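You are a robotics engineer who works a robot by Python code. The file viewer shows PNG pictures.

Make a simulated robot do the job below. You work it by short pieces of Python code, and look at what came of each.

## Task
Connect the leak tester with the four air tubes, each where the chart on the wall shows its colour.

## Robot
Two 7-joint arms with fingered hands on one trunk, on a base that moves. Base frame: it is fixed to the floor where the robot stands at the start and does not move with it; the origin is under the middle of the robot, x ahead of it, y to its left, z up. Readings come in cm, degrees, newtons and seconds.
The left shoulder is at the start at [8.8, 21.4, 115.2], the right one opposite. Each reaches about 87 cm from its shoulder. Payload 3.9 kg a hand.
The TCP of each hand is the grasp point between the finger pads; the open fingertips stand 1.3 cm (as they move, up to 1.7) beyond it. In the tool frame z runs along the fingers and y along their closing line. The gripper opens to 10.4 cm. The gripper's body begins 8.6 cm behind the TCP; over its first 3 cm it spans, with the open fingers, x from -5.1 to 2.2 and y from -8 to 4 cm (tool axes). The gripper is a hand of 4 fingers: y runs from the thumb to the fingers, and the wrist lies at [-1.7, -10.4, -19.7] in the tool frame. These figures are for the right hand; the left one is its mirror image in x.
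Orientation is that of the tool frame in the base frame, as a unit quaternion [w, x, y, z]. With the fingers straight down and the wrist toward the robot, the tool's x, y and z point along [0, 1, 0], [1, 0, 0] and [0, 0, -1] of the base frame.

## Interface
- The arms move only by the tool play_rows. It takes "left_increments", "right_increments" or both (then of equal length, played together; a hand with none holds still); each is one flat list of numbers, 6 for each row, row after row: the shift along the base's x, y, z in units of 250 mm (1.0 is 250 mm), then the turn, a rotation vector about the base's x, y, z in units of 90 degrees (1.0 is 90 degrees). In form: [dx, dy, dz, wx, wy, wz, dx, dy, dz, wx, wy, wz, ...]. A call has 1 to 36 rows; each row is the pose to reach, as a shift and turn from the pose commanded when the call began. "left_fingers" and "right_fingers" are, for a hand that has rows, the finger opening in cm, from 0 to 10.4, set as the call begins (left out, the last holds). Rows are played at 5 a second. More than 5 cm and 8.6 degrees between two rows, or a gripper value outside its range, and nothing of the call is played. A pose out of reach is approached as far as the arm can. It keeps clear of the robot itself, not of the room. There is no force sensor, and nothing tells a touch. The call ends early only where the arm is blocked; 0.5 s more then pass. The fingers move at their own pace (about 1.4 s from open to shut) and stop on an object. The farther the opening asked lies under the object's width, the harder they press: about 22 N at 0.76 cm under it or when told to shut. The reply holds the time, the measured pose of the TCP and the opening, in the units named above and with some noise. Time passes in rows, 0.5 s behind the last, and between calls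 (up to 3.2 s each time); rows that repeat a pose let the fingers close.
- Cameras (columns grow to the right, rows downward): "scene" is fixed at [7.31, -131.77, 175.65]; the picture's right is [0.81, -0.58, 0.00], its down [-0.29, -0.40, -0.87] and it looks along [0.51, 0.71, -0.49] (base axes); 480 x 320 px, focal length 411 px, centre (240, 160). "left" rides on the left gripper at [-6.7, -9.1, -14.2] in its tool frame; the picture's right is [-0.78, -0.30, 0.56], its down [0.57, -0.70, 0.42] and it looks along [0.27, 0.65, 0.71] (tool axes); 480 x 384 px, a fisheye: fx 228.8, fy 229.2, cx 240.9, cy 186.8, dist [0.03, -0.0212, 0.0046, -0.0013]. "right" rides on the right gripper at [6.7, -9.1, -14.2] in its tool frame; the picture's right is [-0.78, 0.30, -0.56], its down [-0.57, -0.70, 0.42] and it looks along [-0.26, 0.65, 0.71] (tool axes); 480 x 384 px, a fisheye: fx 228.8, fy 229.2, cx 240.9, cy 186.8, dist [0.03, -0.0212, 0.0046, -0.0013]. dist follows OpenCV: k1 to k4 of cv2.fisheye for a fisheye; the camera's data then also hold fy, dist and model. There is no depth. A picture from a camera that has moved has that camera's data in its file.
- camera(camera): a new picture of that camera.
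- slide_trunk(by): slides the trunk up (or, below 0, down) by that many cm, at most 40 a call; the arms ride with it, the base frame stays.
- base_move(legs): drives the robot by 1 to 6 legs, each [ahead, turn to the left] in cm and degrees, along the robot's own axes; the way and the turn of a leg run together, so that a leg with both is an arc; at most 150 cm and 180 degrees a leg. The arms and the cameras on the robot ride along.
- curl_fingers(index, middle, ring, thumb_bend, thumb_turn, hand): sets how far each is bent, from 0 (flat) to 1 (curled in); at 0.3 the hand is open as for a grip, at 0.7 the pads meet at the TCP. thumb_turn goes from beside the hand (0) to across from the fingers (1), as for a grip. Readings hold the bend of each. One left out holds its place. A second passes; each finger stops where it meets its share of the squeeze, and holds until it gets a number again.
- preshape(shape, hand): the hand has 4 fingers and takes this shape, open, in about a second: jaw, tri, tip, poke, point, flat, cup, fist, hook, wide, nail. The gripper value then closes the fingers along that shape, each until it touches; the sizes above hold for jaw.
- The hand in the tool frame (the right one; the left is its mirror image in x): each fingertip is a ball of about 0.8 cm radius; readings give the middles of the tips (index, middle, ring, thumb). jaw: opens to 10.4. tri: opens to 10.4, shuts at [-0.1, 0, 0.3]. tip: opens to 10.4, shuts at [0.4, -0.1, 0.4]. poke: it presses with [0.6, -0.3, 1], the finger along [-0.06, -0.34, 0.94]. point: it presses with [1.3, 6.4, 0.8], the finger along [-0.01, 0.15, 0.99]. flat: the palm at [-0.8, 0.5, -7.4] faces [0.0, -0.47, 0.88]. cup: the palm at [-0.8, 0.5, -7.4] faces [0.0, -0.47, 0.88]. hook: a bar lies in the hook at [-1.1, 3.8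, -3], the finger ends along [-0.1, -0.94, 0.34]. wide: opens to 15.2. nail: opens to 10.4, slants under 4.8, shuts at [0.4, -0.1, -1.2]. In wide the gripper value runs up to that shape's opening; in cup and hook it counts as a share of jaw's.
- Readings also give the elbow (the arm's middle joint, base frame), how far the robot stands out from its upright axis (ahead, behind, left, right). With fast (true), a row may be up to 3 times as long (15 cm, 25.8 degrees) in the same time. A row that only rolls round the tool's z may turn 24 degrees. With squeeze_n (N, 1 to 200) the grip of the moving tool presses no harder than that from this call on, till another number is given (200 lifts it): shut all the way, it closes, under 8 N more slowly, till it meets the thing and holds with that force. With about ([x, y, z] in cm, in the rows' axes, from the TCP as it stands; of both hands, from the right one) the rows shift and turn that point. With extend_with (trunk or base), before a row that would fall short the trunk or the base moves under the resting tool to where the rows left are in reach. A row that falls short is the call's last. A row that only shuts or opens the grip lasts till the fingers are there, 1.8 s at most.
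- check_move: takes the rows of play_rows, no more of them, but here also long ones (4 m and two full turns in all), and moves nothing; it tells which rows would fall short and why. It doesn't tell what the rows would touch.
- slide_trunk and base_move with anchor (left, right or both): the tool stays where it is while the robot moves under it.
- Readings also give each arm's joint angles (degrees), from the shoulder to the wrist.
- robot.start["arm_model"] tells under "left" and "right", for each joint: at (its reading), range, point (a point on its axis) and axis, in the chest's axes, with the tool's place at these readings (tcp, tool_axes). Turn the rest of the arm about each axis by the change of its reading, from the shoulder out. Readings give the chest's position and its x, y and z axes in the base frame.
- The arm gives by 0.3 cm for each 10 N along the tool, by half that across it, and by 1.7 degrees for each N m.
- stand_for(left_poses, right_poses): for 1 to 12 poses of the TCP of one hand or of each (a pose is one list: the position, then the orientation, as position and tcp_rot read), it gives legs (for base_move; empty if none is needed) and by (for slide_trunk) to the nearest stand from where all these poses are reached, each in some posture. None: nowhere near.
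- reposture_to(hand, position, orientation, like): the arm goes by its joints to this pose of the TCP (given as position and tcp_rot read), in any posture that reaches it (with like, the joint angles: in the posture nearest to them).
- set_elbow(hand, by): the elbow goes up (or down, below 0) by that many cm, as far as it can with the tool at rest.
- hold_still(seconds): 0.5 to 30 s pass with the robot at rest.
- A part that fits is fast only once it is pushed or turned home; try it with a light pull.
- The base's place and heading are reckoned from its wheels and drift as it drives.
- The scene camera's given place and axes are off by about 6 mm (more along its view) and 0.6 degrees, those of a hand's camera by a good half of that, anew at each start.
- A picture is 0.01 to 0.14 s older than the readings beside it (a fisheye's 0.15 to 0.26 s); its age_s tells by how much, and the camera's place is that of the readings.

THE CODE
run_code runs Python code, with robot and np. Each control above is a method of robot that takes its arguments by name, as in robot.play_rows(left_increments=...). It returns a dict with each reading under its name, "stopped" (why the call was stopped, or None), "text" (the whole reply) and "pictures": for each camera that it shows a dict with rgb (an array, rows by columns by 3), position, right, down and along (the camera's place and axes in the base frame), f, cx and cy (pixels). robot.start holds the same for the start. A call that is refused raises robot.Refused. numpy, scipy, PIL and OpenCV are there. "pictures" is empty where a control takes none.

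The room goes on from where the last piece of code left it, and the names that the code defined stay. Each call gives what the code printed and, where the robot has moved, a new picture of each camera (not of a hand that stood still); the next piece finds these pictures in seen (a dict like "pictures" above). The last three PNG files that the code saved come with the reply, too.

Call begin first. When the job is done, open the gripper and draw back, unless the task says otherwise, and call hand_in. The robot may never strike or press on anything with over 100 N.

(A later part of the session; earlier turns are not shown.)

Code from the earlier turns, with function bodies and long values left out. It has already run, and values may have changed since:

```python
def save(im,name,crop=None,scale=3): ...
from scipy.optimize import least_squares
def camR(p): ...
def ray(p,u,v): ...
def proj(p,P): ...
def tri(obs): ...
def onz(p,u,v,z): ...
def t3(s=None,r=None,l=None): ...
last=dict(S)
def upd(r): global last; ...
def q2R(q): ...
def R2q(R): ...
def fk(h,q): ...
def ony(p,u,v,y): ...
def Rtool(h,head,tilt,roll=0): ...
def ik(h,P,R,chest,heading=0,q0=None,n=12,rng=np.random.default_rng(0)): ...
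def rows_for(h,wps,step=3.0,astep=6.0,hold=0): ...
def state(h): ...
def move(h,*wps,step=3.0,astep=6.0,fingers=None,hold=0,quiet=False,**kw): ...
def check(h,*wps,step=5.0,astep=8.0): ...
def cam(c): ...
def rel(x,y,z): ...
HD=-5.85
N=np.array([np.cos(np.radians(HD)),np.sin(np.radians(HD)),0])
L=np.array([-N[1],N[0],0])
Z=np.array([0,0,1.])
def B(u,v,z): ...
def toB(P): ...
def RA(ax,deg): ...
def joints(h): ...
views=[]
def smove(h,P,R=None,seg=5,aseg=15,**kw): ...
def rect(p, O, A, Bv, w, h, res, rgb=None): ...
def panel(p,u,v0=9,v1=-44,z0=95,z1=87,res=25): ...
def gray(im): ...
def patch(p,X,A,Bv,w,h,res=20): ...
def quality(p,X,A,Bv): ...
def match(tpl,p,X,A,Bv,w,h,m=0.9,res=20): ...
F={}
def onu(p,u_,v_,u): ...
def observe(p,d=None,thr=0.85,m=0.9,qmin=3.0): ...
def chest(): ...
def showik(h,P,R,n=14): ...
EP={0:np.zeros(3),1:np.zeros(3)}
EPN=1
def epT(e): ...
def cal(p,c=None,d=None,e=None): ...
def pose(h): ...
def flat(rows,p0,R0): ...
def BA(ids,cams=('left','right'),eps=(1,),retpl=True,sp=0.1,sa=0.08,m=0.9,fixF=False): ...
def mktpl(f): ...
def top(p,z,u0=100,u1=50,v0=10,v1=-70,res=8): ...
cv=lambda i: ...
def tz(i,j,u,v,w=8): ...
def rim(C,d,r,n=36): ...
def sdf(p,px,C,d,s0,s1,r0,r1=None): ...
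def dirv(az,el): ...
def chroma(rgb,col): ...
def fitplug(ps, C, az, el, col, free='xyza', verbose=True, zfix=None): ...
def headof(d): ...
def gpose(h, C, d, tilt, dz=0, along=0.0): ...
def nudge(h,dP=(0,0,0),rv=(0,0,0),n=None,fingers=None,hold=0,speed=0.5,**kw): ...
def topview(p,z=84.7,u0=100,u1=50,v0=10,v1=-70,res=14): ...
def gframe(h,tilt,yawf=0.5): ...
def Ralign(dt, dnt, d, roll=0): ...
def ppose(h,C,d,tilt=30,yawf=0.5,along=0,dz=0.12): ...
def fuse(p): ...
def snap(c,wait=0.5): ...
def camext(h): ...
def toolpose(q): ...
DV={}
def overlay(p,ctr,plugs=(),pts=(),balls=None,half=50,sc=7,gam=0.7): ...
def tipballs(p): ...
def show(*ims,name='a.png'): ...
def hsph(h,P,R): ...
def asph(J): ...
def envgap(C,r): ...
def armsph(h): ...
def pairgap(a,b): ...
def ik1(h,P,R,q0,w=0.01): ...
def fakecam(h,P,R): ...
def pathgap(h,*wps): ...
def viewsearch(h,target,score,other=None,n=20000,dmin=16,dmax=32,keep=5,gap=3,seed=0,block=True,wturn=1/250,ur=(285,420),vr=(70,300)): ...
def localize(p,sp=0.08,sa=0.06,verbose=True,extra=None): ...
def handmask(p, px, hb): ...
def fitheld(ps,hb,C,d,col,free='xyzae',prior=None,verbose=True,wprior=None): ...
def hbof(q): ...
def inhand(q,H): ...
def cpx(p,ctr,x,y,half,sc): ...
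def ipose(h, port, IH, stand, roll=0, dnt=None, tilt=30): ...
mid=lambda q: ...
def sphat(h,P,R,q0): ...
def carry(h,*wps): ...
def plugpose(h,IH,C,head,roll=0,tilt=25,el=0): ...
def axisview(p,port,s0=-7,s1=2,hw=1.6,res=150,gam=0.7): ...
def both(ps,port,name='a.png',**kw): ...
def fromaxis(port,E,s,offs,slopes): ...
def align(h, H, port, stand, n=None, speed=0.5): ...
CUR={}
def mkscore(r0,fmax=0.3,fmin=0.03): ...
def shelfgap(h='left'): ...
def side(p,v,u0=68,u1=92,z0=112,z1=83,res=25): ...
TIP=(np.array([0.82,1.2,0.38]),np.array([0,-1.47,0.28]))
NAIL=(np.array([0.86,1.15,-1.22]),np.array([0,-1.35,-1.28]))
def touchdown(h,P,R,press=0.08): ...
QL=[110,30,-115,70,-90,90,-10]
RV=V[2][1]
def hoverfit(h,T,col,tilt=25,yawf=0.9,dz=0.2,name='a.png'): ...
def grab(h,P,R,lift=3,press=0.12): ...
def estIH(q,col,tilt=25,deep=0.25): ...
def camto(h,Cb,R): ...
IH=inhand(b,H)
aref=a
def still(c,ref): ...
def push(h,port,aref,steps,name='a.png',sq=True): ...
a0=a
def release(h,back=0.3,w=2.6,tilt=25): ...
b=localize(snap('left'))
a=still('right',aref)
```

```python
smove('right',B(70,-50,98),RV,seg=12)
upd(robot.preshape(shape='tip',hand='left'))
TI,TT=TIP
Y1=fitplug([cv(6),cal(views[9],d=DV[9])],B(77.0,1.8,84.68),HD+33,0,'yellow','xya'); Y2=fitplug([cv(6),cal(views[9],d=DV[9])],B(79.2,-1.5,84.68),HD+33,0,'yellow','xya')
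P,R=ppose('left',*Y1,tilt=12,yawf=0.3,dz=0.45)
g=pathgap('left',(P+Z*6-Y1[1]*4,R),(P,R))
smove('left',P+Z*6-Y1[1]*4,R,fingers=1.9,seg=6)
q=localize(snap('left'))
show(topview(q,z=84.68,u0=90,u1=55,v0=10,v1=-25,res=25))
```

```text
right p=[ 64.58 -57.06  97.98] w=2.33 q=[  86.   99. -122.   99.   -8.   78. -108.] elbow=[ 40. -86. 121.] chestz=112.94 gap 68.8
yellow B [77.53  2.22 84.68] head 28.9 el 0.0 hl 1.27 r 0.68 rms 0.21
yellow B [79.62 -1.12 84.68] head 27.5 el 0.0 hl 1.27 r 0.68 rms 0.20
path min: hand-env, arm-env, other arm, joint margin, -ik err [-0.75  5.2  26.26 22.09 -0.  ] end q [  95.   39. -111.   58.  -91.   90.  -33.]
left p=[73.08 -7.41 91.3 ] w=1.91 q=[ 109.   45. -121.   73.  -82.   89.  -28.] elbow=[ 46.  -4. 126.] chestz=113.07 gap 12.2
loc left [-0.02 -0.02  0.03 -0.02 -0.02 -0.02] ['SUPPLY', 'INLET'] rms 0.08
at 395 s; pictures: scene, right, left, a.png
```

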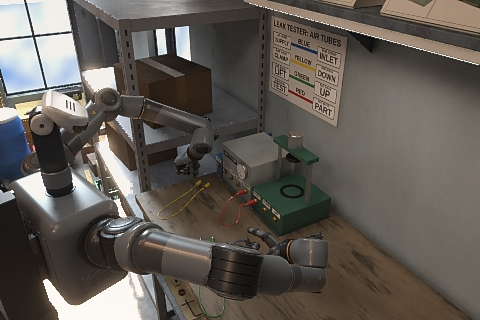

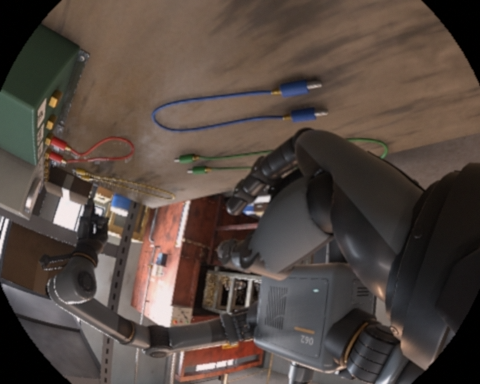

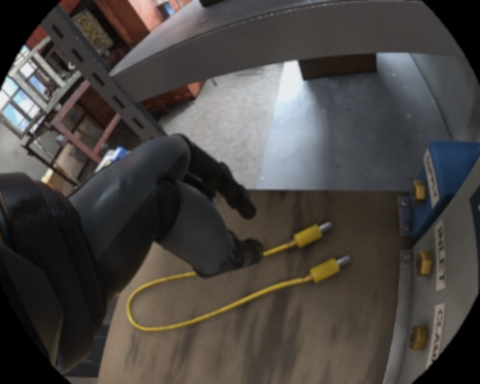

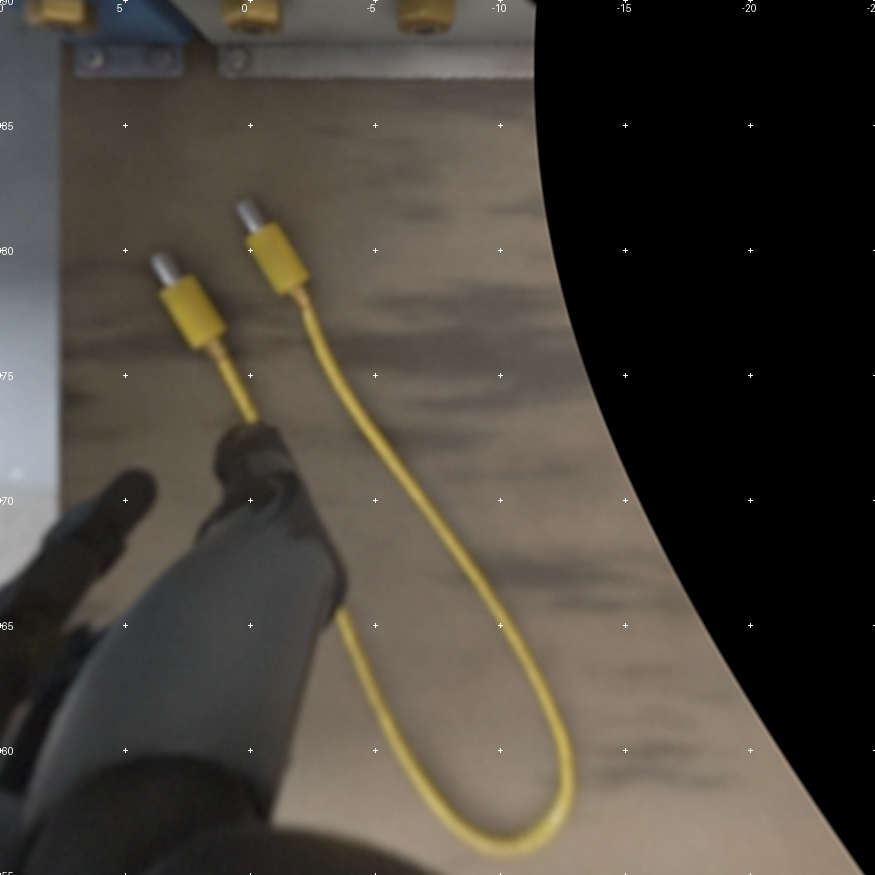

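```python
Y1=fitplug([q],Y1[0],headof(Y1[1]),0,'yellow','xya'); Y2=fitplug([q],Y2[0],headof(Y2[1]),0,'yellow','xya')
for tilt,yf in ((25,0.3),(30,0.3),(30,0.8)):
    P,R=ppose('left',*Y2,tilt=tilt,yawf=yf,dz=0.3); sphat('left',P,R,last['left_joint angles'])
r_=cal(snap('right',0)); c=fakecam('left',*pose('left'))['position']
show(overlay(r_,c,balls=[(c,2.2)],half=40,sc=8,gam=0.5))
```

```text
yellow B [77.45  2.26 84.68] head 31.5 el 0.0 hl 1.27 r 0.68 rms 0.11
yellow B [79.6  -1.13 84.68] head 31.7 el 0.0 hl 1.27 r 0.68 rms 0.10
left q [  97.   35. -113.   61.  -93.   85.  -16.] err 0.00 margin 30 wrist [ 77. -14. 103.] cam [ 84.1  -7.4 101.8] env [-0.9  2.   1.7  4.4  2.7  5.7  7.2  6.6  5.3  2.1]
left q [  98.   36. -113.   66.  -97.   83.   -9.] err 0.00 margin 32 wrist [ 76. -15. 103.] cam [ 82.8  -7.9 101.9] env [-1.   1.8  1.3  3.9  2.6  5.5  6.7  7.5  6.4  3.4]
left q [  97.   33. -114.   59.  -92.   87.   -6.] err 0.00 margin 28 wrist [ 77. -15. 103.] cam [ 83.7  -7.3 101.9] env [-1.   1.8  1.3  3.9  2.6  5.5  6.7  6.1  4.5  2.5]
at 395 s; pictures: a.png
```

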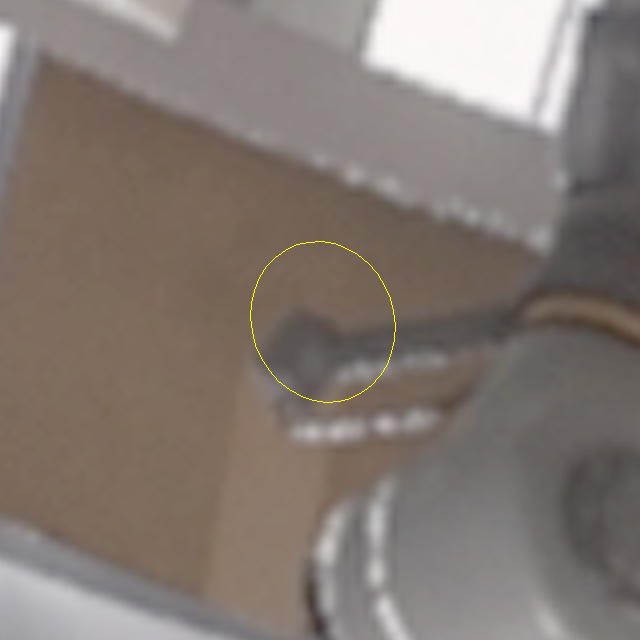

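```python
def tipmove(h,T,dests,tilt=20,yawf=0.5,w=1.9):
    global TI,TT
    TI,TT=TIP
    P,R=ppose(h,*T,tilt=tilt,yawf=yawf,dz=0.3)
    if abs(last[h+'_gripper_width']-w)>0.35: nudge(h,fingers=w,n=3)
    q=touchdown(h,P,R,0.1)
    nudge(h,fingers=0.0,n=6,squeeze_n=10)
    q1=localize(snap(h),verbose=False)
    nudge(h,Z*1.5,speed=0.4)
    q2=localize(snap(h),verbose=False); print('w',last[h+'_gripper_width'])
    show(*[overlay(x,toolpose(x)[0],half=45,sc=5) for x in (q,q1,q2)],name='b.png')
    dt,dnt,m=gframe(h,tilt,1.0); IHt=(m+dnt*0.33,dt)
    carry(h,*[plugpose(h,IHt,B(u,v,z),hd,tilt=tilt) for u,v,z,hd in dests])
    q=localize(snap(h),verbose=False); tp,tR=toolpose(q); u,v,z,hd=dests[-1]
    P,R=plugpose(h,IHt,B(u,v,84.75),hd,tilt=tilt)
    nudge(h,Z*(P-tp)[2],speed=0.5)
    nudge(h,fingers=2.2,n=4)
    nudge(h,Z*4.5,speed=1)
tipmove('left',Y2,[(77,-5,86.5,20),(75,-9,86.5,0)],tilt=25,yawf=0.3)
upd(robot.preshape(shape='nail',hand='left')); nudge('left',-N*4+Z*1,fingers=2.4,speed=1)
TI,TT=NAIL
q=localize(snap('left'))
show(topview(q,z=84.68,u0=90,u1=55,v0=10,v1=-25,res=25))
```

```text
left p=[78.58 -9.36 87.69] w=1.91 q=[ 104.   35. -120.   63.  -86.   83.  -16.] elbow=[ 49.  -8. 122.] chestz=113.07 gap 14.1
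left p=[78.61 -9.5  86.38] w=1.91 q=[ 102.   34. -121.   62.  -86.   82.  -16.] elbow=[ 49.  -8. 122.] chestz=113.07 gap 14.1
down [-0.09  0.05  0.12] [array([78.74,  0.5 , 85.03]), array([80.27, -2.68, 85.1 ])]
w 0.93
left p=[ 75.46 -13.02  87.18] w=0.94 q=[ 107.   34. -121.   71.  -84.   83.   -9.] elbow=[ 49.  -9. 124.] chestz=112.8 gap 14.9
left p=[ 73.19 -16.56  86.95] w=0.94 q=[ 112.   38. -122.   87.  -93.   75.  -13.] elbow=[ 47.  -8. 127.] chestz=112.8 gap 14.8
loc left [-0.09 -0.02 -0.01  0.03 -0.01 -0.  ] ['SUPPLY', 'INLET', 'CLAMP', 'LIFT'] rms 0.03
at 416 s; pictures: scene, left, b.png, a.png
```

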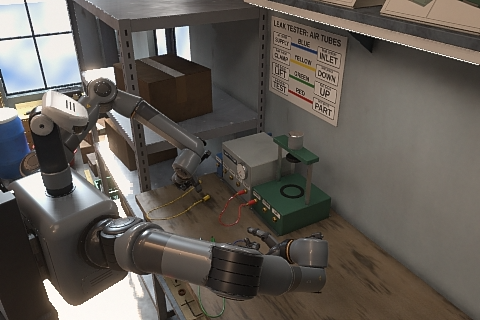

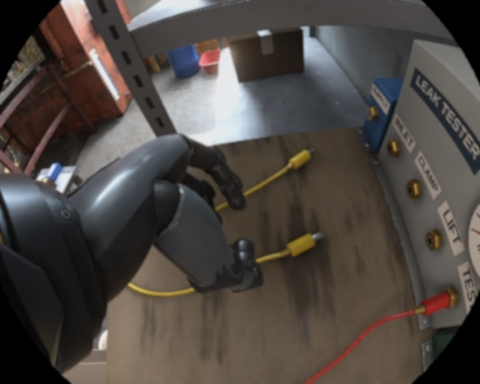

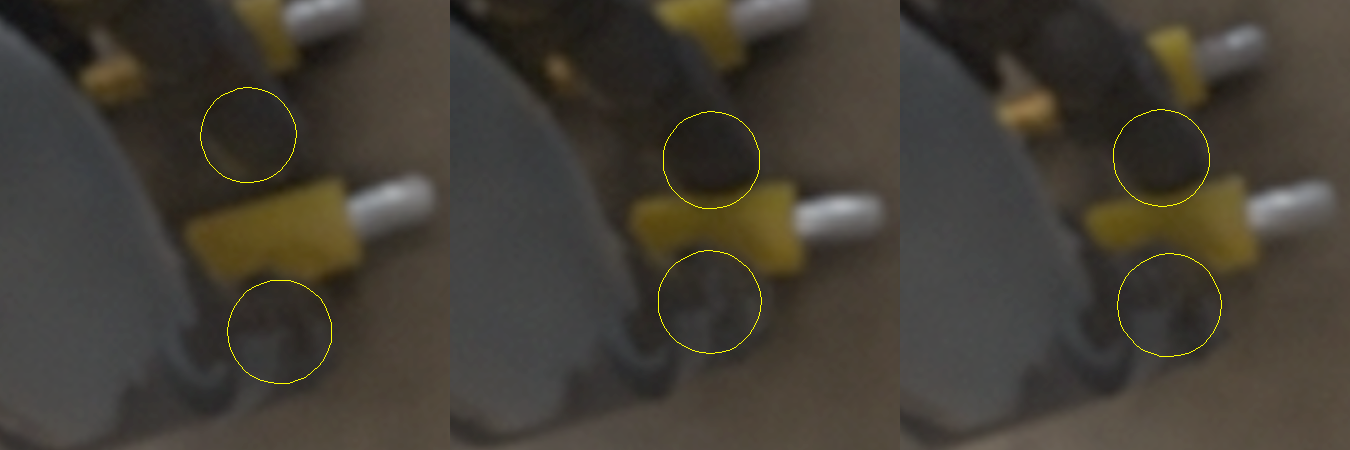

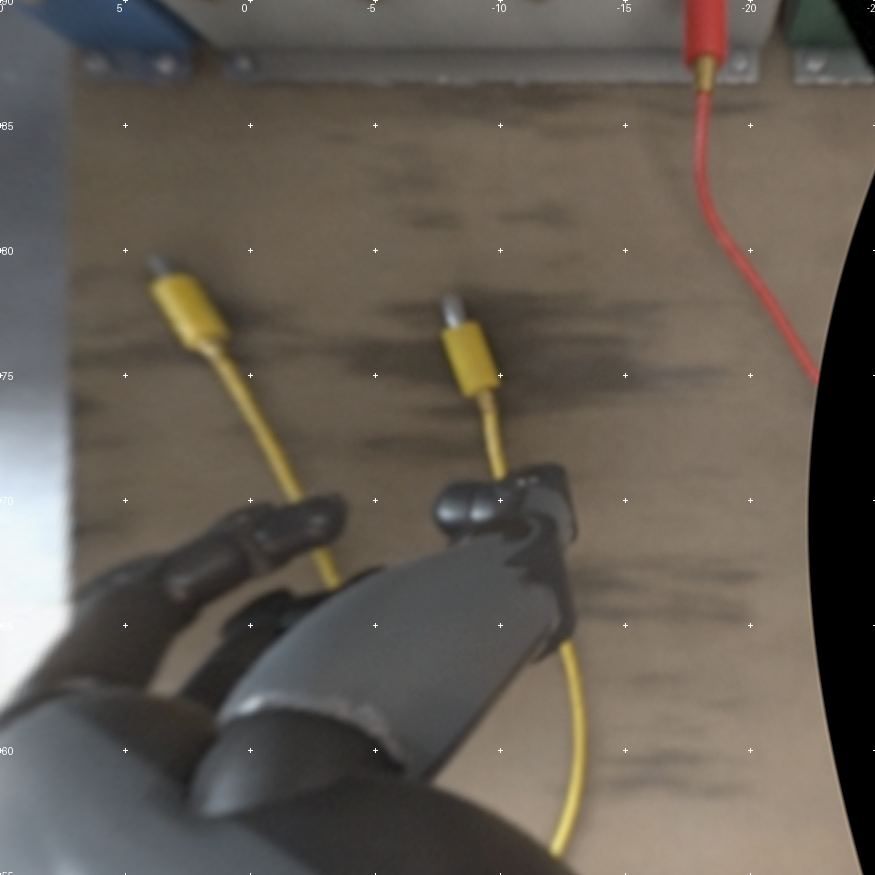

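```python
IHtyp=IH
for roll in (-10,-20):
    P,R=ipose('left','DOWN',IHtyp,-2.0,roll,tilt=25); oth=sphat('left',P,R,QL)
Y2=fitplug([q],B(75.7,-8.8,84.68),HD+15,0,'yellow','xya')
Y2,P,R,q=hoverfit('left',Y2,'yellow')
q2=grab('left',P-Y2[1]*0.15,R)
IH,H=estIH(q2,'yellow')
```

```text
left q [  97.  -13. -108.    5.  -79.   89.  -49.] err 0.44 margin 3 wrist [ 82. -38. 109.] cam [ 91.2 -35.7 105.2] env [-1.   0.7  2.4  2.3 -0.4  1.3  3.9  6.9  8.2  2.6]
left q [  98.   -1. -100.   20.  -78.   84.  -45.] err 0.02 margin 18 wrist [ 82. -35. 109.] cam [ 91.2 -32.8 105.6] env [-1.   0.7  2.4  2.1 -0.4  1.6  3.9  7.4  8.2  2.6]
yellow B [75.58 -8.85 84.68] head 20.6 el 0.0 hl 1.27 r 0.68 rms 0.11
left p=[ 71.28 -17.21  86.86] w=2.45 q=[ 109.   34. -120.   81.  -83.   83.   -0.] elbow=[ 48.  -9. 125.] chestz=113.03 gap 15.3
loc left [-0.09 -0.05 -0.03 -0.05 -0.05 -0.07] ['SUPPLY', 'INLET', 'CLAMP', 'LIFT'] rms 0.08
yellow B [75.56 -8.88 84.68] head 20.8 el 0.0 hl 1.27 r 0.68 rms 0.10
left p=[ 74.37 -16.42  86.09] w=2.45 q=[ 106.   31. -120.   72.  -83.   84.   -5.] elbow=[ 49. -10. 123.] chestz=113.03 gap 15.6
left p=[ 74.23 -16.72  84.92] w=2.45 q=[ 105.   30. -120.   72.  -83.   83.   -5.] elbow=[ 49. -10. 123.] chestz=113.03 gap 15.6
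down [-0.05  0.09  0.11] [array([74.5 , -6.97, 84.93]), array([ 76.26, -10.65,  85.08])]
w 0.82 [array([75.12, -7.88, 84.92]), array([ 75.82, -10.21,  85.01])]
w 0.67 [-0.81  0.91 -1.2   0.14 -1.47 -1.32]
yellow B [75.43 -8.48 86.2 ] head 21.2 el -0.3 rms 0.30
in hand c [-0.06  0.41  0.22] d [-0.87 -0.27  0.41] | vs tips: along 0.17 lateral 0.61 deep(out) 1.53 yaw 5.3
at 428 s; pictures: scene, left, a.png
```

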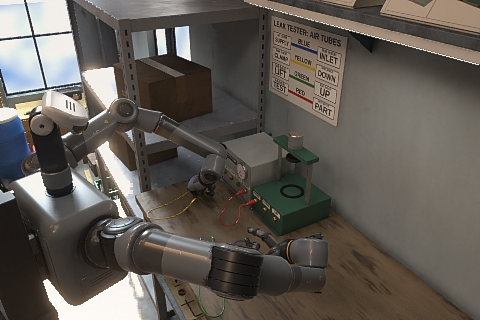

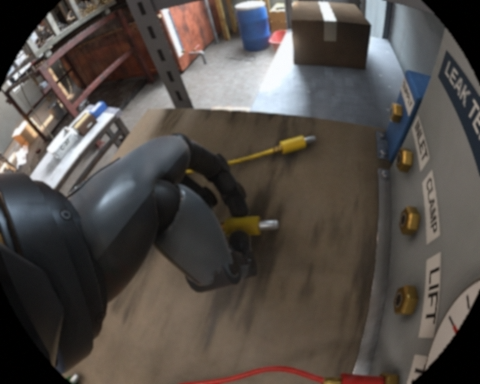

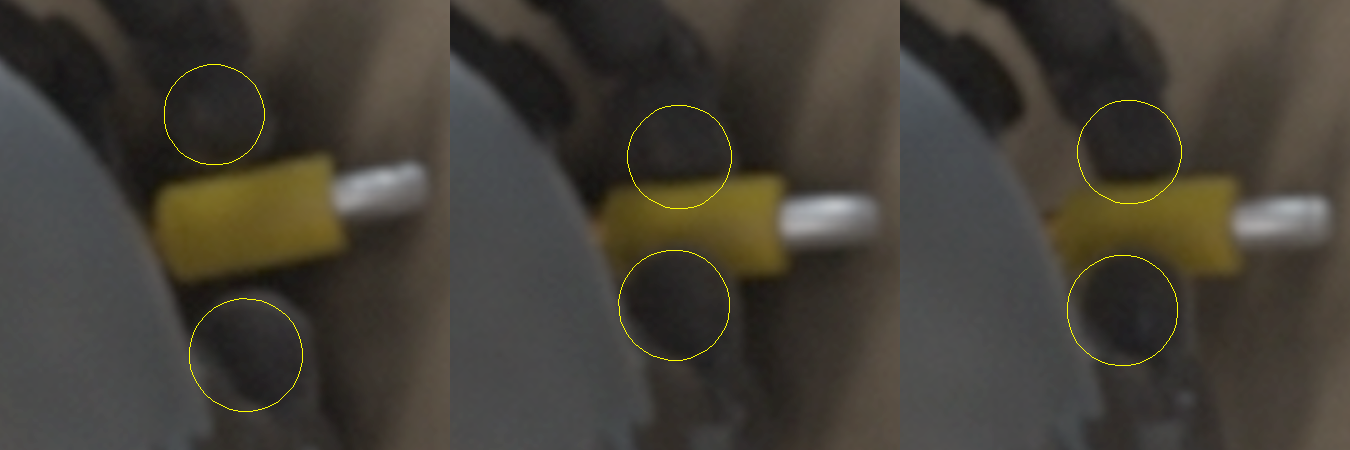

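```python
def chroma(rgb,col):
    x=rgb.astype(float); R,G,Bb=x[...,0],x[...,1],x[...,2]; S_=R+G+Bb+25
    return {'red':(R-G)/S_,'green':(G-R)/S_,'blue':(Bb-R)/S_,'yellow':(G-Bb)/S_}[col]*300
def estIH(q,col,tilt=22,deep=0.18):
    h=q['cam']; tp,tR=toolpose(q); ti,tt=q['tips'][0],q['tips'][3]; a=(ti-tt)/np.linalg.norm(ti-tt); mid=(ti+tt)/2
    dt,dnt,m=gframe(h,tilt,1.0); lat0=0.12 if h=='left' else 0.0
    def prior(C,d):
        c=tR.T@(C-tp)-mid; dd=tR.T@d
        v=np.array([(c@a-lat0)/0.1,(c@dnt-deep)/0.1,(dd@a)/0.04,(dd@dnt)/0.08])*0.12
        return np.tile(v,12)
    H=fitheld([q],hbof(q),tp+tR@(mid+dnt*deep),tR@dt,col,'xyzae',prior=prior); return inhand(q,H),H
IH,H=estIH(q2,'yellow')
carry('left',plugpose('left',IH,B(75,-12,92),5),plugpose('left',IH,B(75,-29,92),0,-10))
r=upd(robot.base_move(legs=[[3,0]],anchor='both')); print(last['robot x, y, heading'],r['stopped']); print(state('left'));print(state('right'))
def newepoch():
    global EPN
    EP[EPN+1]=EP[EPN].copy(); EPN+=1
def register(ps):
    for it in range(2):
        obs=[observe(p,None,qmin=2.5,m=1.2) for p in ps]
        def res(x):
            r=[]
            for k,(p,o) in enumerate(zip(ps,obs)):
                d=x[3+6*k:9+6*k]
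                if o: r.append((proj(cal(p,d=d,e=x[:3]),np.array([F[n]['X'] for n in o]))-np.array(list(o.values()))).ravel()/0.12)
                r.append(d/0.06)
            return np.concatenate(r+[(x[:3]-EP[EPN])/[0.5,0.5,0.4]])
        s=least_squares(res,np.concatenate([EP[EPN],np.zeros(6*len(ps))]),loss='soft_l1'); EP[EPN]=s.x[:3]
    print('epoch',EPN,EP[EPN],[list(o) for o in obs])
newepoch(); p1=snap('left'); register([p1])
q=localize(p1); IH,H=estIH(q,'yellow')
show(overlay(q,H[0],[H],half=45,sc=7))
```

```text
yellow B [75.68 -8.99 87.4 ] head 18.3 el 8.9 rms 0.17
in hand c [-0.4  -0.27 -0.87] d [-0.91 -0.33  0.25] | vs tips: along 0.16 lateral 0.05 deep(out) 0.36 yaw 2.3
left p=[ 73.22 -19.52  91.04] w=0.67 q=[ 111.   34. -116.   76.  -82.   88.  -21.] elbow=[ 48. -10. 126.] chestz=113.03 gap 15.9
left p=[ 71.51 -36.3   90.92] w=0.63 q=[ 111.   18. -107.   67.  -74.   88.  -17.] elbow=[ 50. -17. 124.] chestz=113.23 gap 22.0
[19.59, -38.91, 9.4] None
left p=[ 71.29 -36.37  90.9 ] w=0.63 q=[ 112.   20. -106.   75.  -74.   87.  -12.] elbow=[ 52. -16. 125.] chestz=113.2
right p=[ 64.43 -57.01  97.99] w=2.33 q=[  85.  105. -122.  104.  -11.   77. -108.] elbow=[ 40. -86. 121.] chestz=113.2
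epoch 2 [-0.03  0.26  0.17] [['TEST', 'PART', 'DOWN', 'UP']]
loc left [-0.02 -0.02 -0.06  0.03  0.   -0.  ] ['TEST', 'PART', 'DOWN', 'UP'] rms 0.10
yellow B [ 74.82 -28.91  91.9 ] head 1.6 el 0.6 rms 0.22
in hand c [-0.36 -0.27 -0.88] d [-0.92 -0.31  0.24] | vs tips: along 0.11 lateral 0.03 deep(out) 0.36 yaw 3.8
at 436 s; pictures: scene, left, a.png
```

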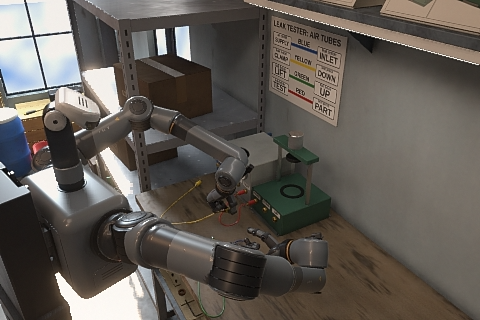

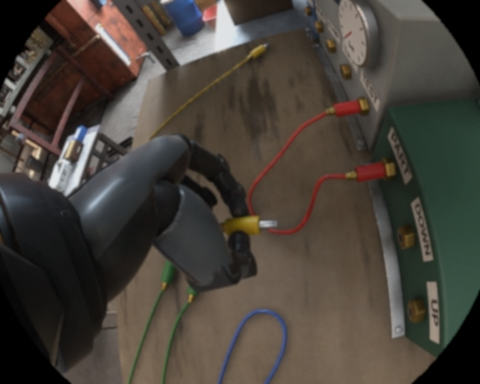

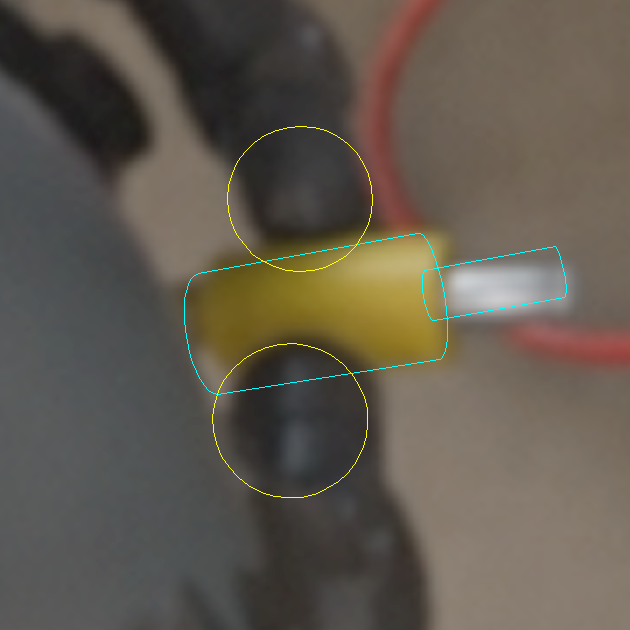

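```python
def setup(h,port,IH,roll,camB,RVo,stand=2.5,tilt=25):
    o='right' if h=='left' else 'left'
    carry(h,ipose(h,port,IH,stand,roll,tilt=tilt))
    Pv=camto(o,camB,RVo); g=pathgap(o,(Pv,RVo))
    if g[:,0].min()<1.5 or g[:,1].min()<2 or g[:,2].min()<2 or g[:,4].min()<-0.3: raise RuntimeError('view path tight')
    smove(o,Pv,RVo,seg=8)
    a=localize(snap(o)); b=localize(snap(h,0))
    return a,b,both([b,a],port,s0=-9,s1=1.5,res=130)
a,b,E=setup('left','DOWN',IH,-10,B(85,-52,97.5),RV)
```

```text
left p=[ 78.21 -39.47  88.  ] w=0.63 q=[ 106.    5. -107.   46.  -75.   89.  -26.] elbow=[ 53. -22. 119.] chestz=113.2 gap 26.1
path min: hand-env, arm-env, other arm, joint margin, -ik err [ 2.65 10.81  4.49 37.9  -0.  ] end q [  63.   87.  -97.  101.  -11.   64. -102.]
right p=[ 68.21 -46.9   93.35] w=2.33 q=[  83.   87. -121.  103.   -2.   63. -110.] elbow=[ 48. -83. 119.] chestz=112.99 gap 67.5
loc right [0. 0. 0. 0. 0. 0.] [] rms -1.00
loc left [0. 0. 0. 0. 0. 0.] [] rms -1.00
at 440 s; pictures: scene, right, left, a.png
```

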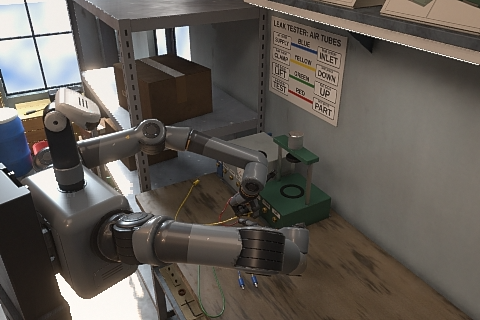

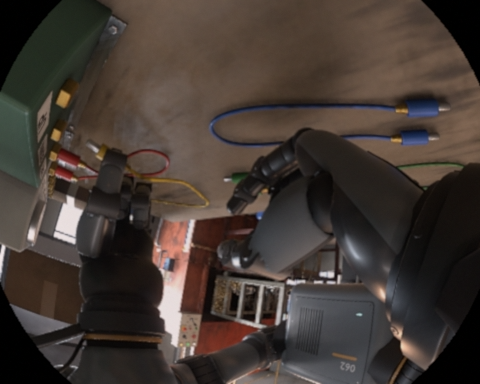

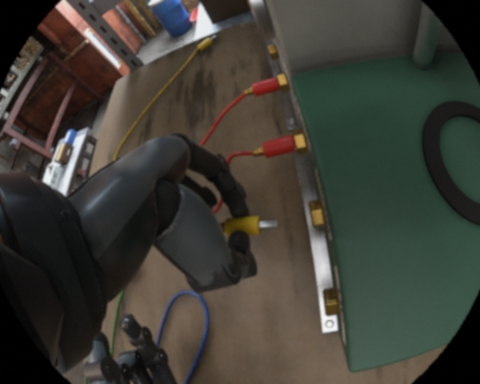

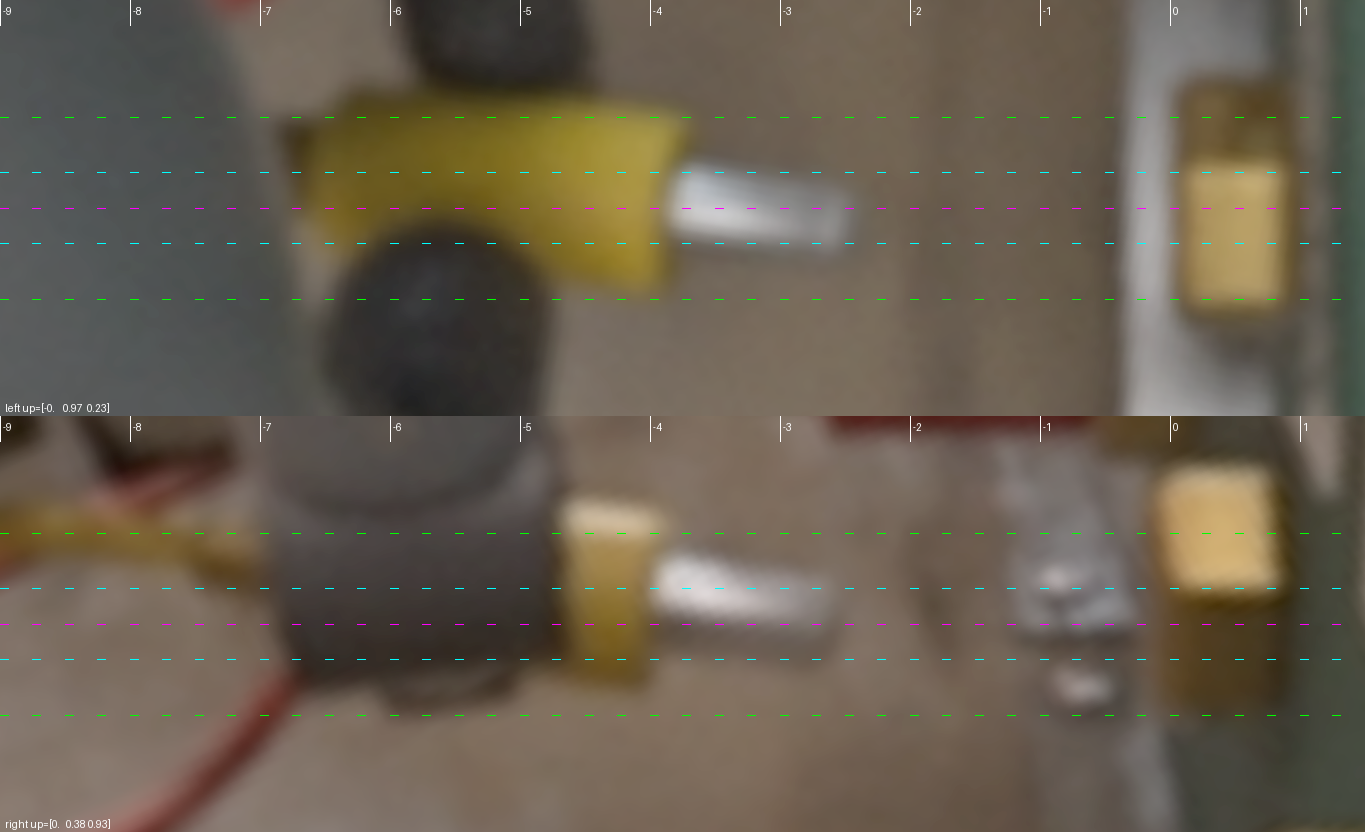

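```python
def correct(h,port,b,E,s,offs,slopes,stand=0.4):
    global IH
    H=fromaxis(port,E,s,offs,slopes); IH=inhand(b,H); CUR[h]=toolpose(b)[0]
    align(h,H,port,stand)
    o='right' if h=='left' else 'left'
    b=cal(snap(h)); a=still(o,aref); print(state(h))
    return a,b,both([b,a],port,s0=-7,s1=1.5,res=160)
aref=a
a,b,E=correct('left','DOWN',b,E,-2.42,[-0.18,-0.19],[-0.103,-0.104])
```

```text
tip off v,z [-0.15 -0.14] dir deg [-5.01 -4.38]
in hand c [-0.52 -0.31 -0.82] d [-0.87 -0.37  0.33] | vs tips: along 0.31 lateral 0.06 deep(out) 0.36 yaw -0.3
left p=[ 80.49 -39.91  87.82] w=0.63 q=[ 105.    2. -108.   40.  -76.   88.  -23.] elbow=[ 53. -24. 118.] chestz=113.0
at 442 s; pictures: scene, left, a.png
```

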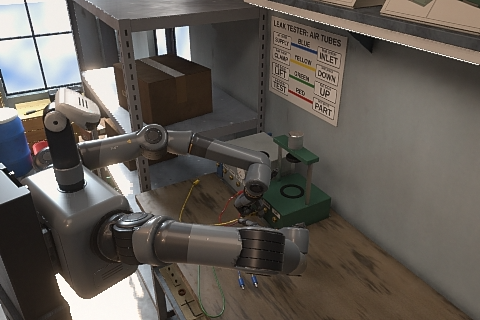

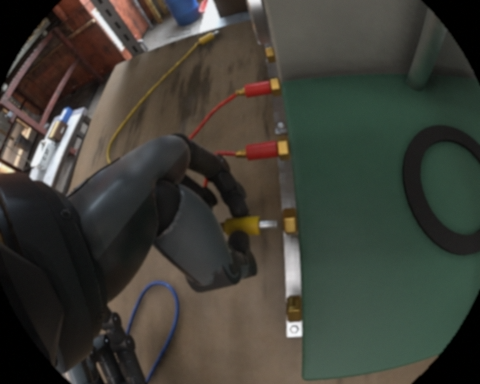

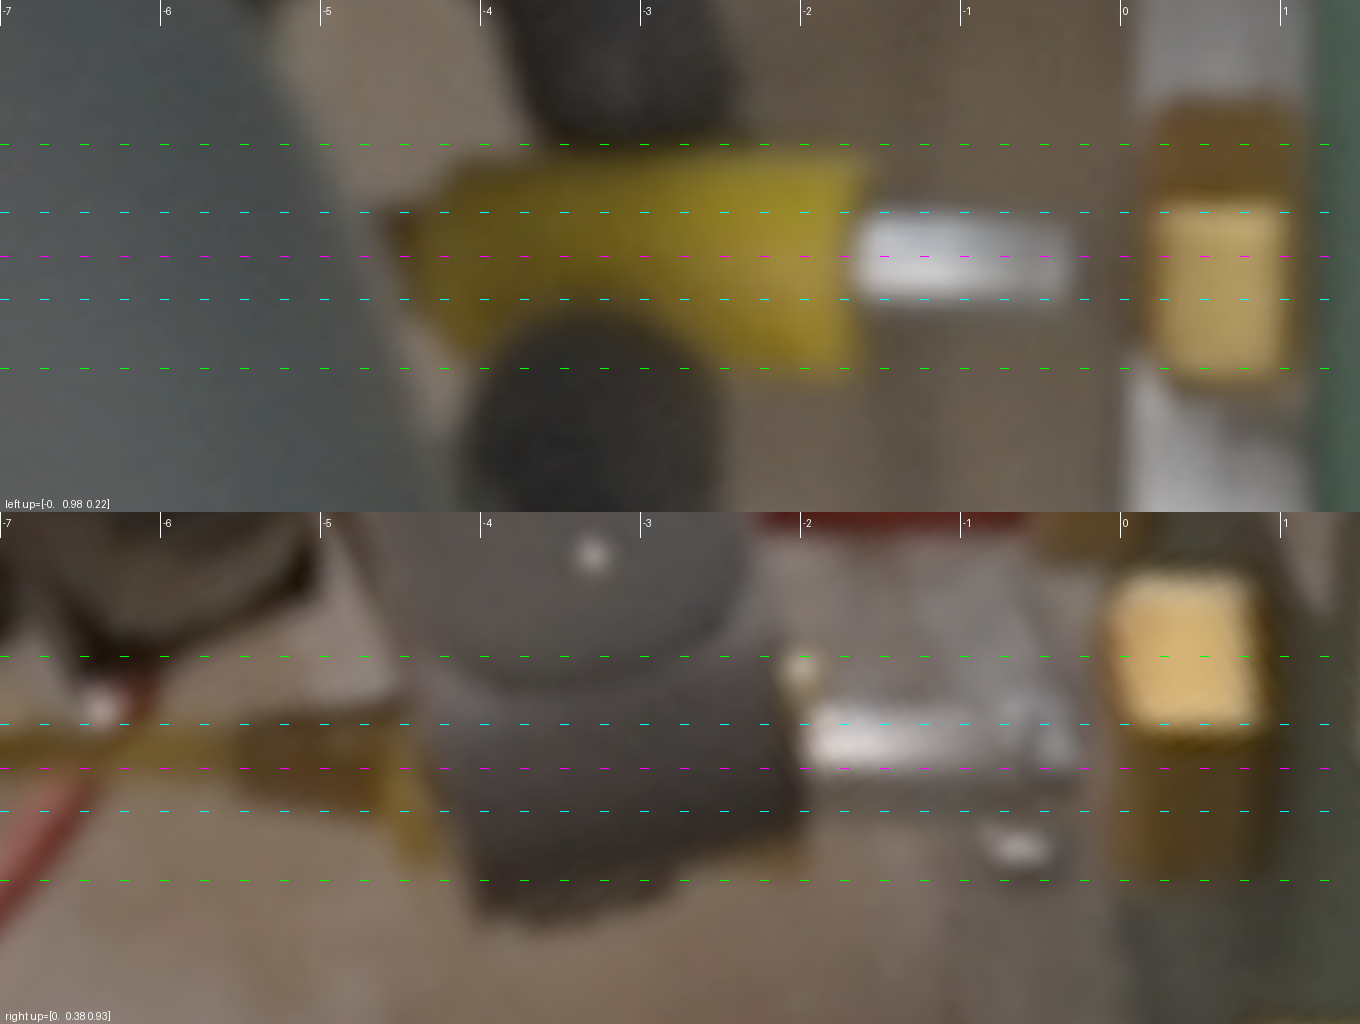

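```python
def fine(h,port,E,offs,dn=0.0):
    A=np.array([[e@L,e@Z] for e in E]); o=-np.linalg.solve(A,offs); print('shift v,z',o)
    nudge(h,L*o[0]+Z*o[1]+N*dn,speed=0.12)
    b=cal(snap(h)); a=still('right' if h=='left' else 'left',aref); print(toB(toolpose(b)[0]),last[h+'_gripper_width'])
    return a,b,both([b,a],port,s0=-6,s1=1.5,res=160,hw=1.3)
a,b,E=fine('left','DOWN',E,[-0.125,-0.175],0.15)
```

```text
shift v,z [0.09 0.15]
[ 84.25 -31.46  88.01] 0.63
at 443 s; pictures: scene, a.png
```

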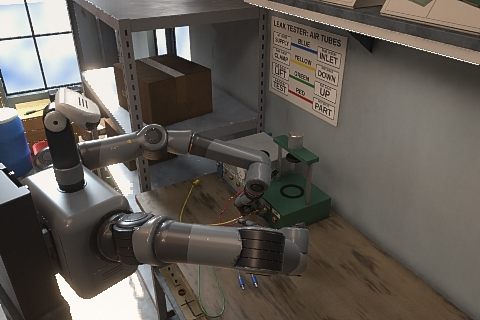

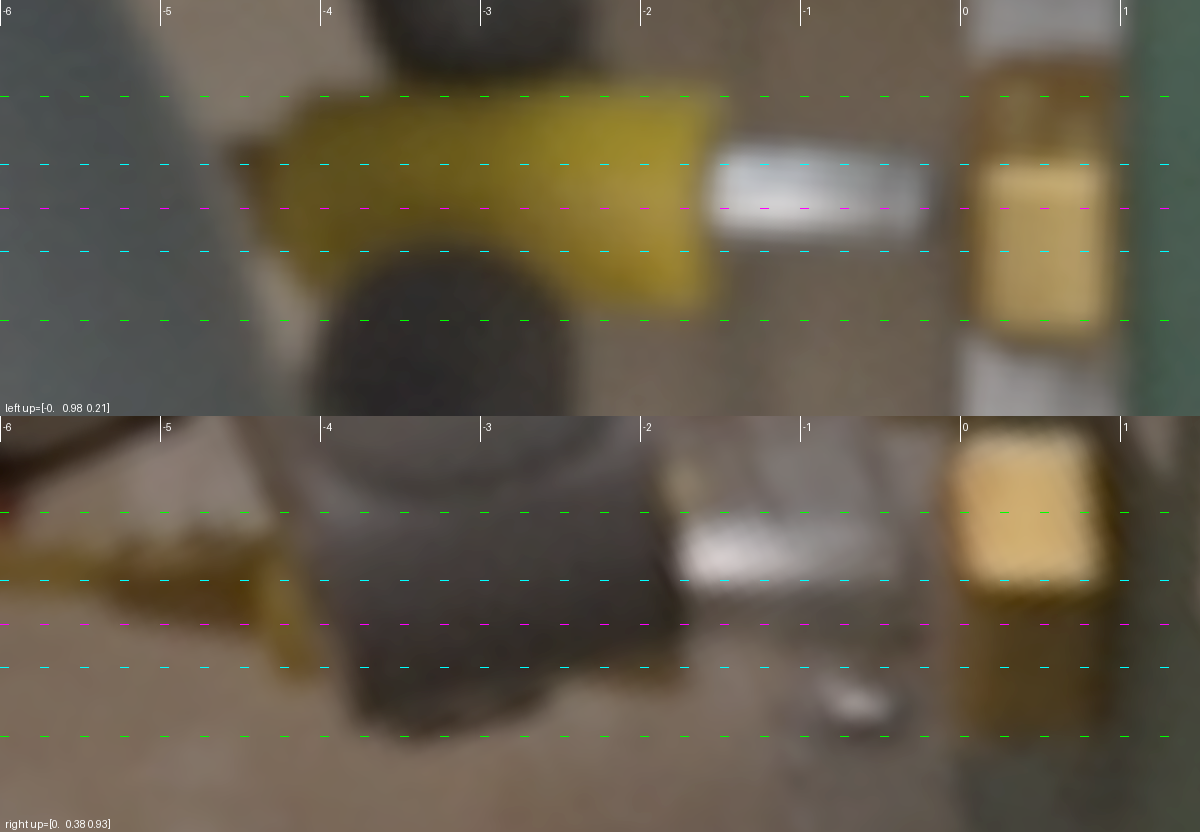

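```python
nudge('left',N*0.7-L*0.03-Z*0.02,speed=0.12)
b0=cal(snap('left')); a0=still('right',aref); print(toB(toolpose(b0)[0]))
both([b0,a0],'DOWN',s0=-6,s1=1.5,res=110,hw=1.3,name='b.png')
```

```text
[ 84.8  -31.5   87.91]
at 445 s; pictures: scene, left, b.png
```

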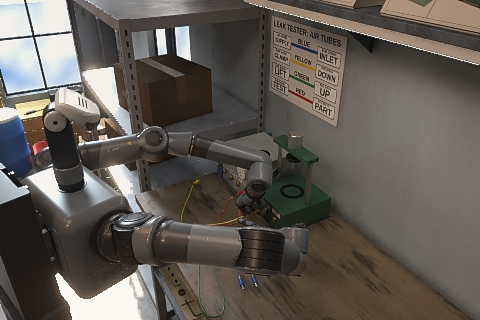

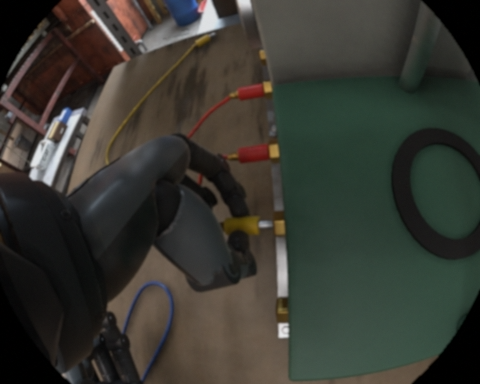

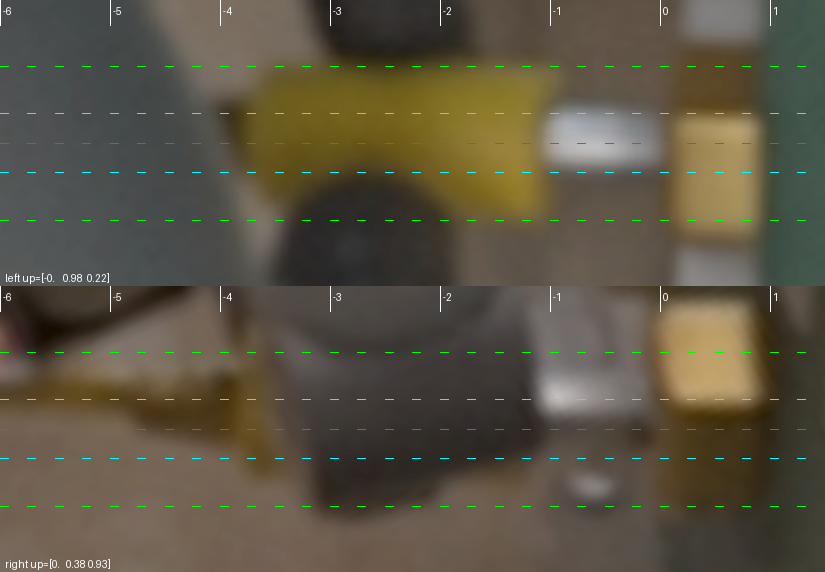

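```python
a,b=push('left','DOWN',aref,[0.5,0.4,0.35,0.25])
both([b],'DOWN',s0=-6,s1=1.5,res=110,hw=1.3,name='b.png')
```

```text
0.50 [ 85.28 -31.33  87.94] 0.55 [-0.81  0.91 -1.2   0.21 -1.19 -1.37]
0.40 [ 85.51 -31.5   87.98] 0.49 [-0.81  0.91 -1.2   0.21 -1.19 -1.37]
0.35 [ 85.63 -31.49  87.91] 0.54 [-0.81  0.91 -1.2   0.21 -1.19 -1.37]
0.25 [ 85.96 -31.48  88.03] 0.54 [-0.81  0.91 -1.2   0.21 -1.19 -1.37]
at 453 s; pictures: scene, left, a.png, b.png
```

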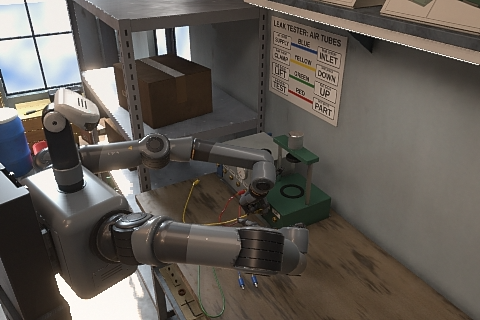

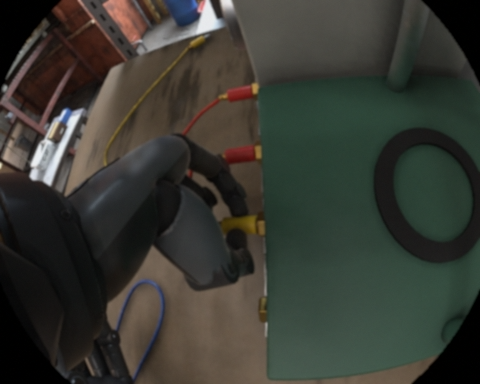

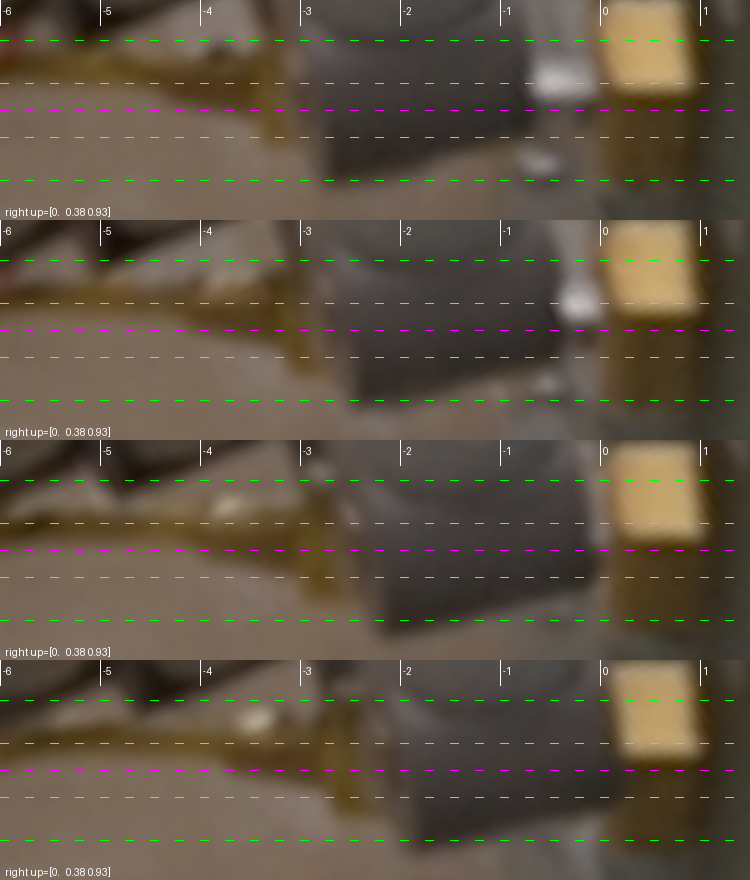

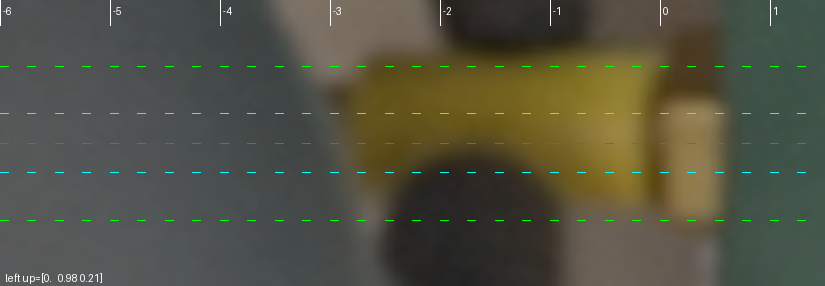

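```python
a,b=push('left','DOWN',aref,[0.25,-0.75,-0.3],sq=False)
release('left')
b=localize(snap('left')); a=still('right',aref)
E=both([b,a],'DOWN',s0=-6,s1=1.5,res=110,hw=1.3,name='b.png')
```

```text
0.25 [ 86.05 -31.6   88.03] 0.54 [-0.81  0.91 -1.2   0.11 -1.24 -1.43]
-0.75 [ 85.88 -31.51  87.99] 0.57 [-0.81  0.91 -1.2  -0.01 -1.36 -1.26]
-0.30 [ 85.81 -31.6   87.98] 0.56 [-0.81  0.83 -1.27  0.04 -1.42 -1.34]
loc left [ 0.01  0.   -0.01 -0.    0.   -0.  ] ['UP'] rms 0.00
at 464 s; pictures: scene, left, a.png, b.png
```

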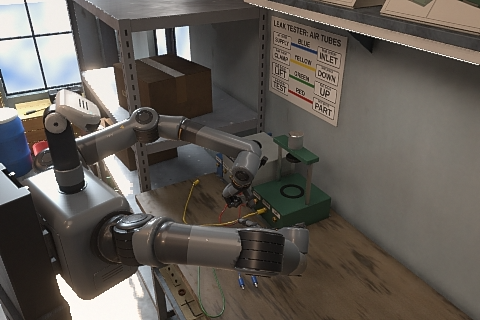

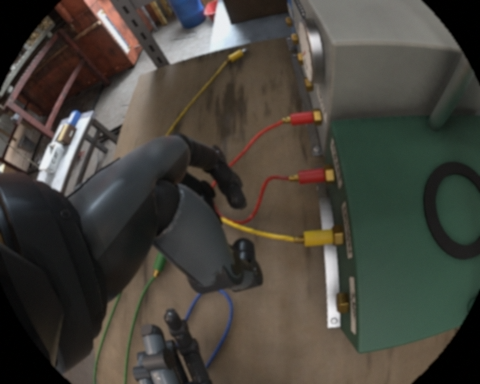

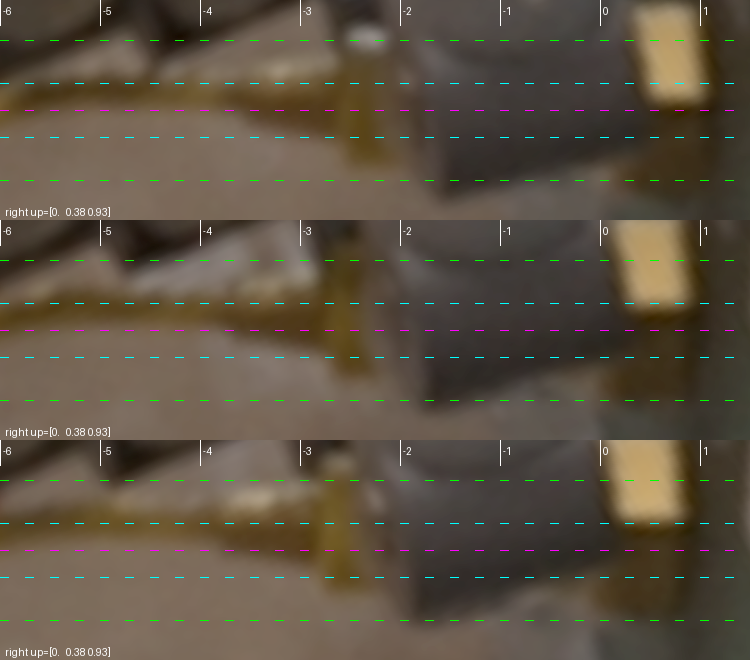

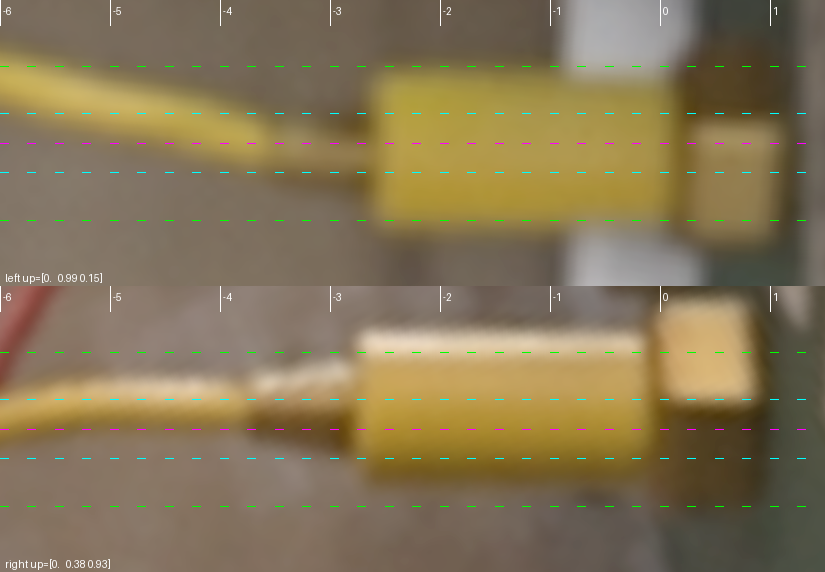

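```python
P,R=ppose('left',*Y1,tilt=26,yawf=0.8,dz=0.2); sphat('left',P,R,last['left_joint angles'])
g=pathgap('left',(B(74,-15,95),R),(P+Z*3.5-Y1[1]*3.2,R),(P,R))
smove('left',B(74,-15,95),R,seg=8)
Y1,P,R,q=hoverfit('left',Y1,'yellow',tilt=26,yawf=0.8)
show(overlay(q,Y1[0],[Y1],half=60,sc=5))
```

```text
left q [  95.   43. -111.   69.  -95.   87.   -6.] err 0.00 margin 28 wrist [ 77. -10. 102.] cam [ 83.   -2.6 100.4] env [-2.2  0.4  0.1  2.7  1.2  4.2  5.6  7.9  5.1  3.1]
path min: hand-env, arm-env, other arm, joint margin, -ik err [-2.2   3.77  7.64 21.04 -0.  ] end q [  94.   44. -110.   70.  -96.   88.   -6.]
left p=[ 72.12 -22.48  95.08] w=2.6 q=[ 110.   34. -104.   79.  -81.  102.    8.] elbow=[ 51.  -9. 125.] chestz=112.54 gap 14.3
left p=[74.42 -6.87 87.06] w=2.6 q=[ 109.   43. -126.   80.  -82.   81.   -3.] elbow=[ 49.  -4. 125.] chestz=112.73 gap 10.8
loc left [ 0.03  0.09 -0.08 -0.01  0.    0.  ] ['SUPPLY', 'INLET'] rms 0.02
yellow B [76.86  3.15 84.68] head 30.9 el 0.0 hl 1.27 r 0.68 rms 0.19
at 470 s; pictures: scene, left, a.png
```

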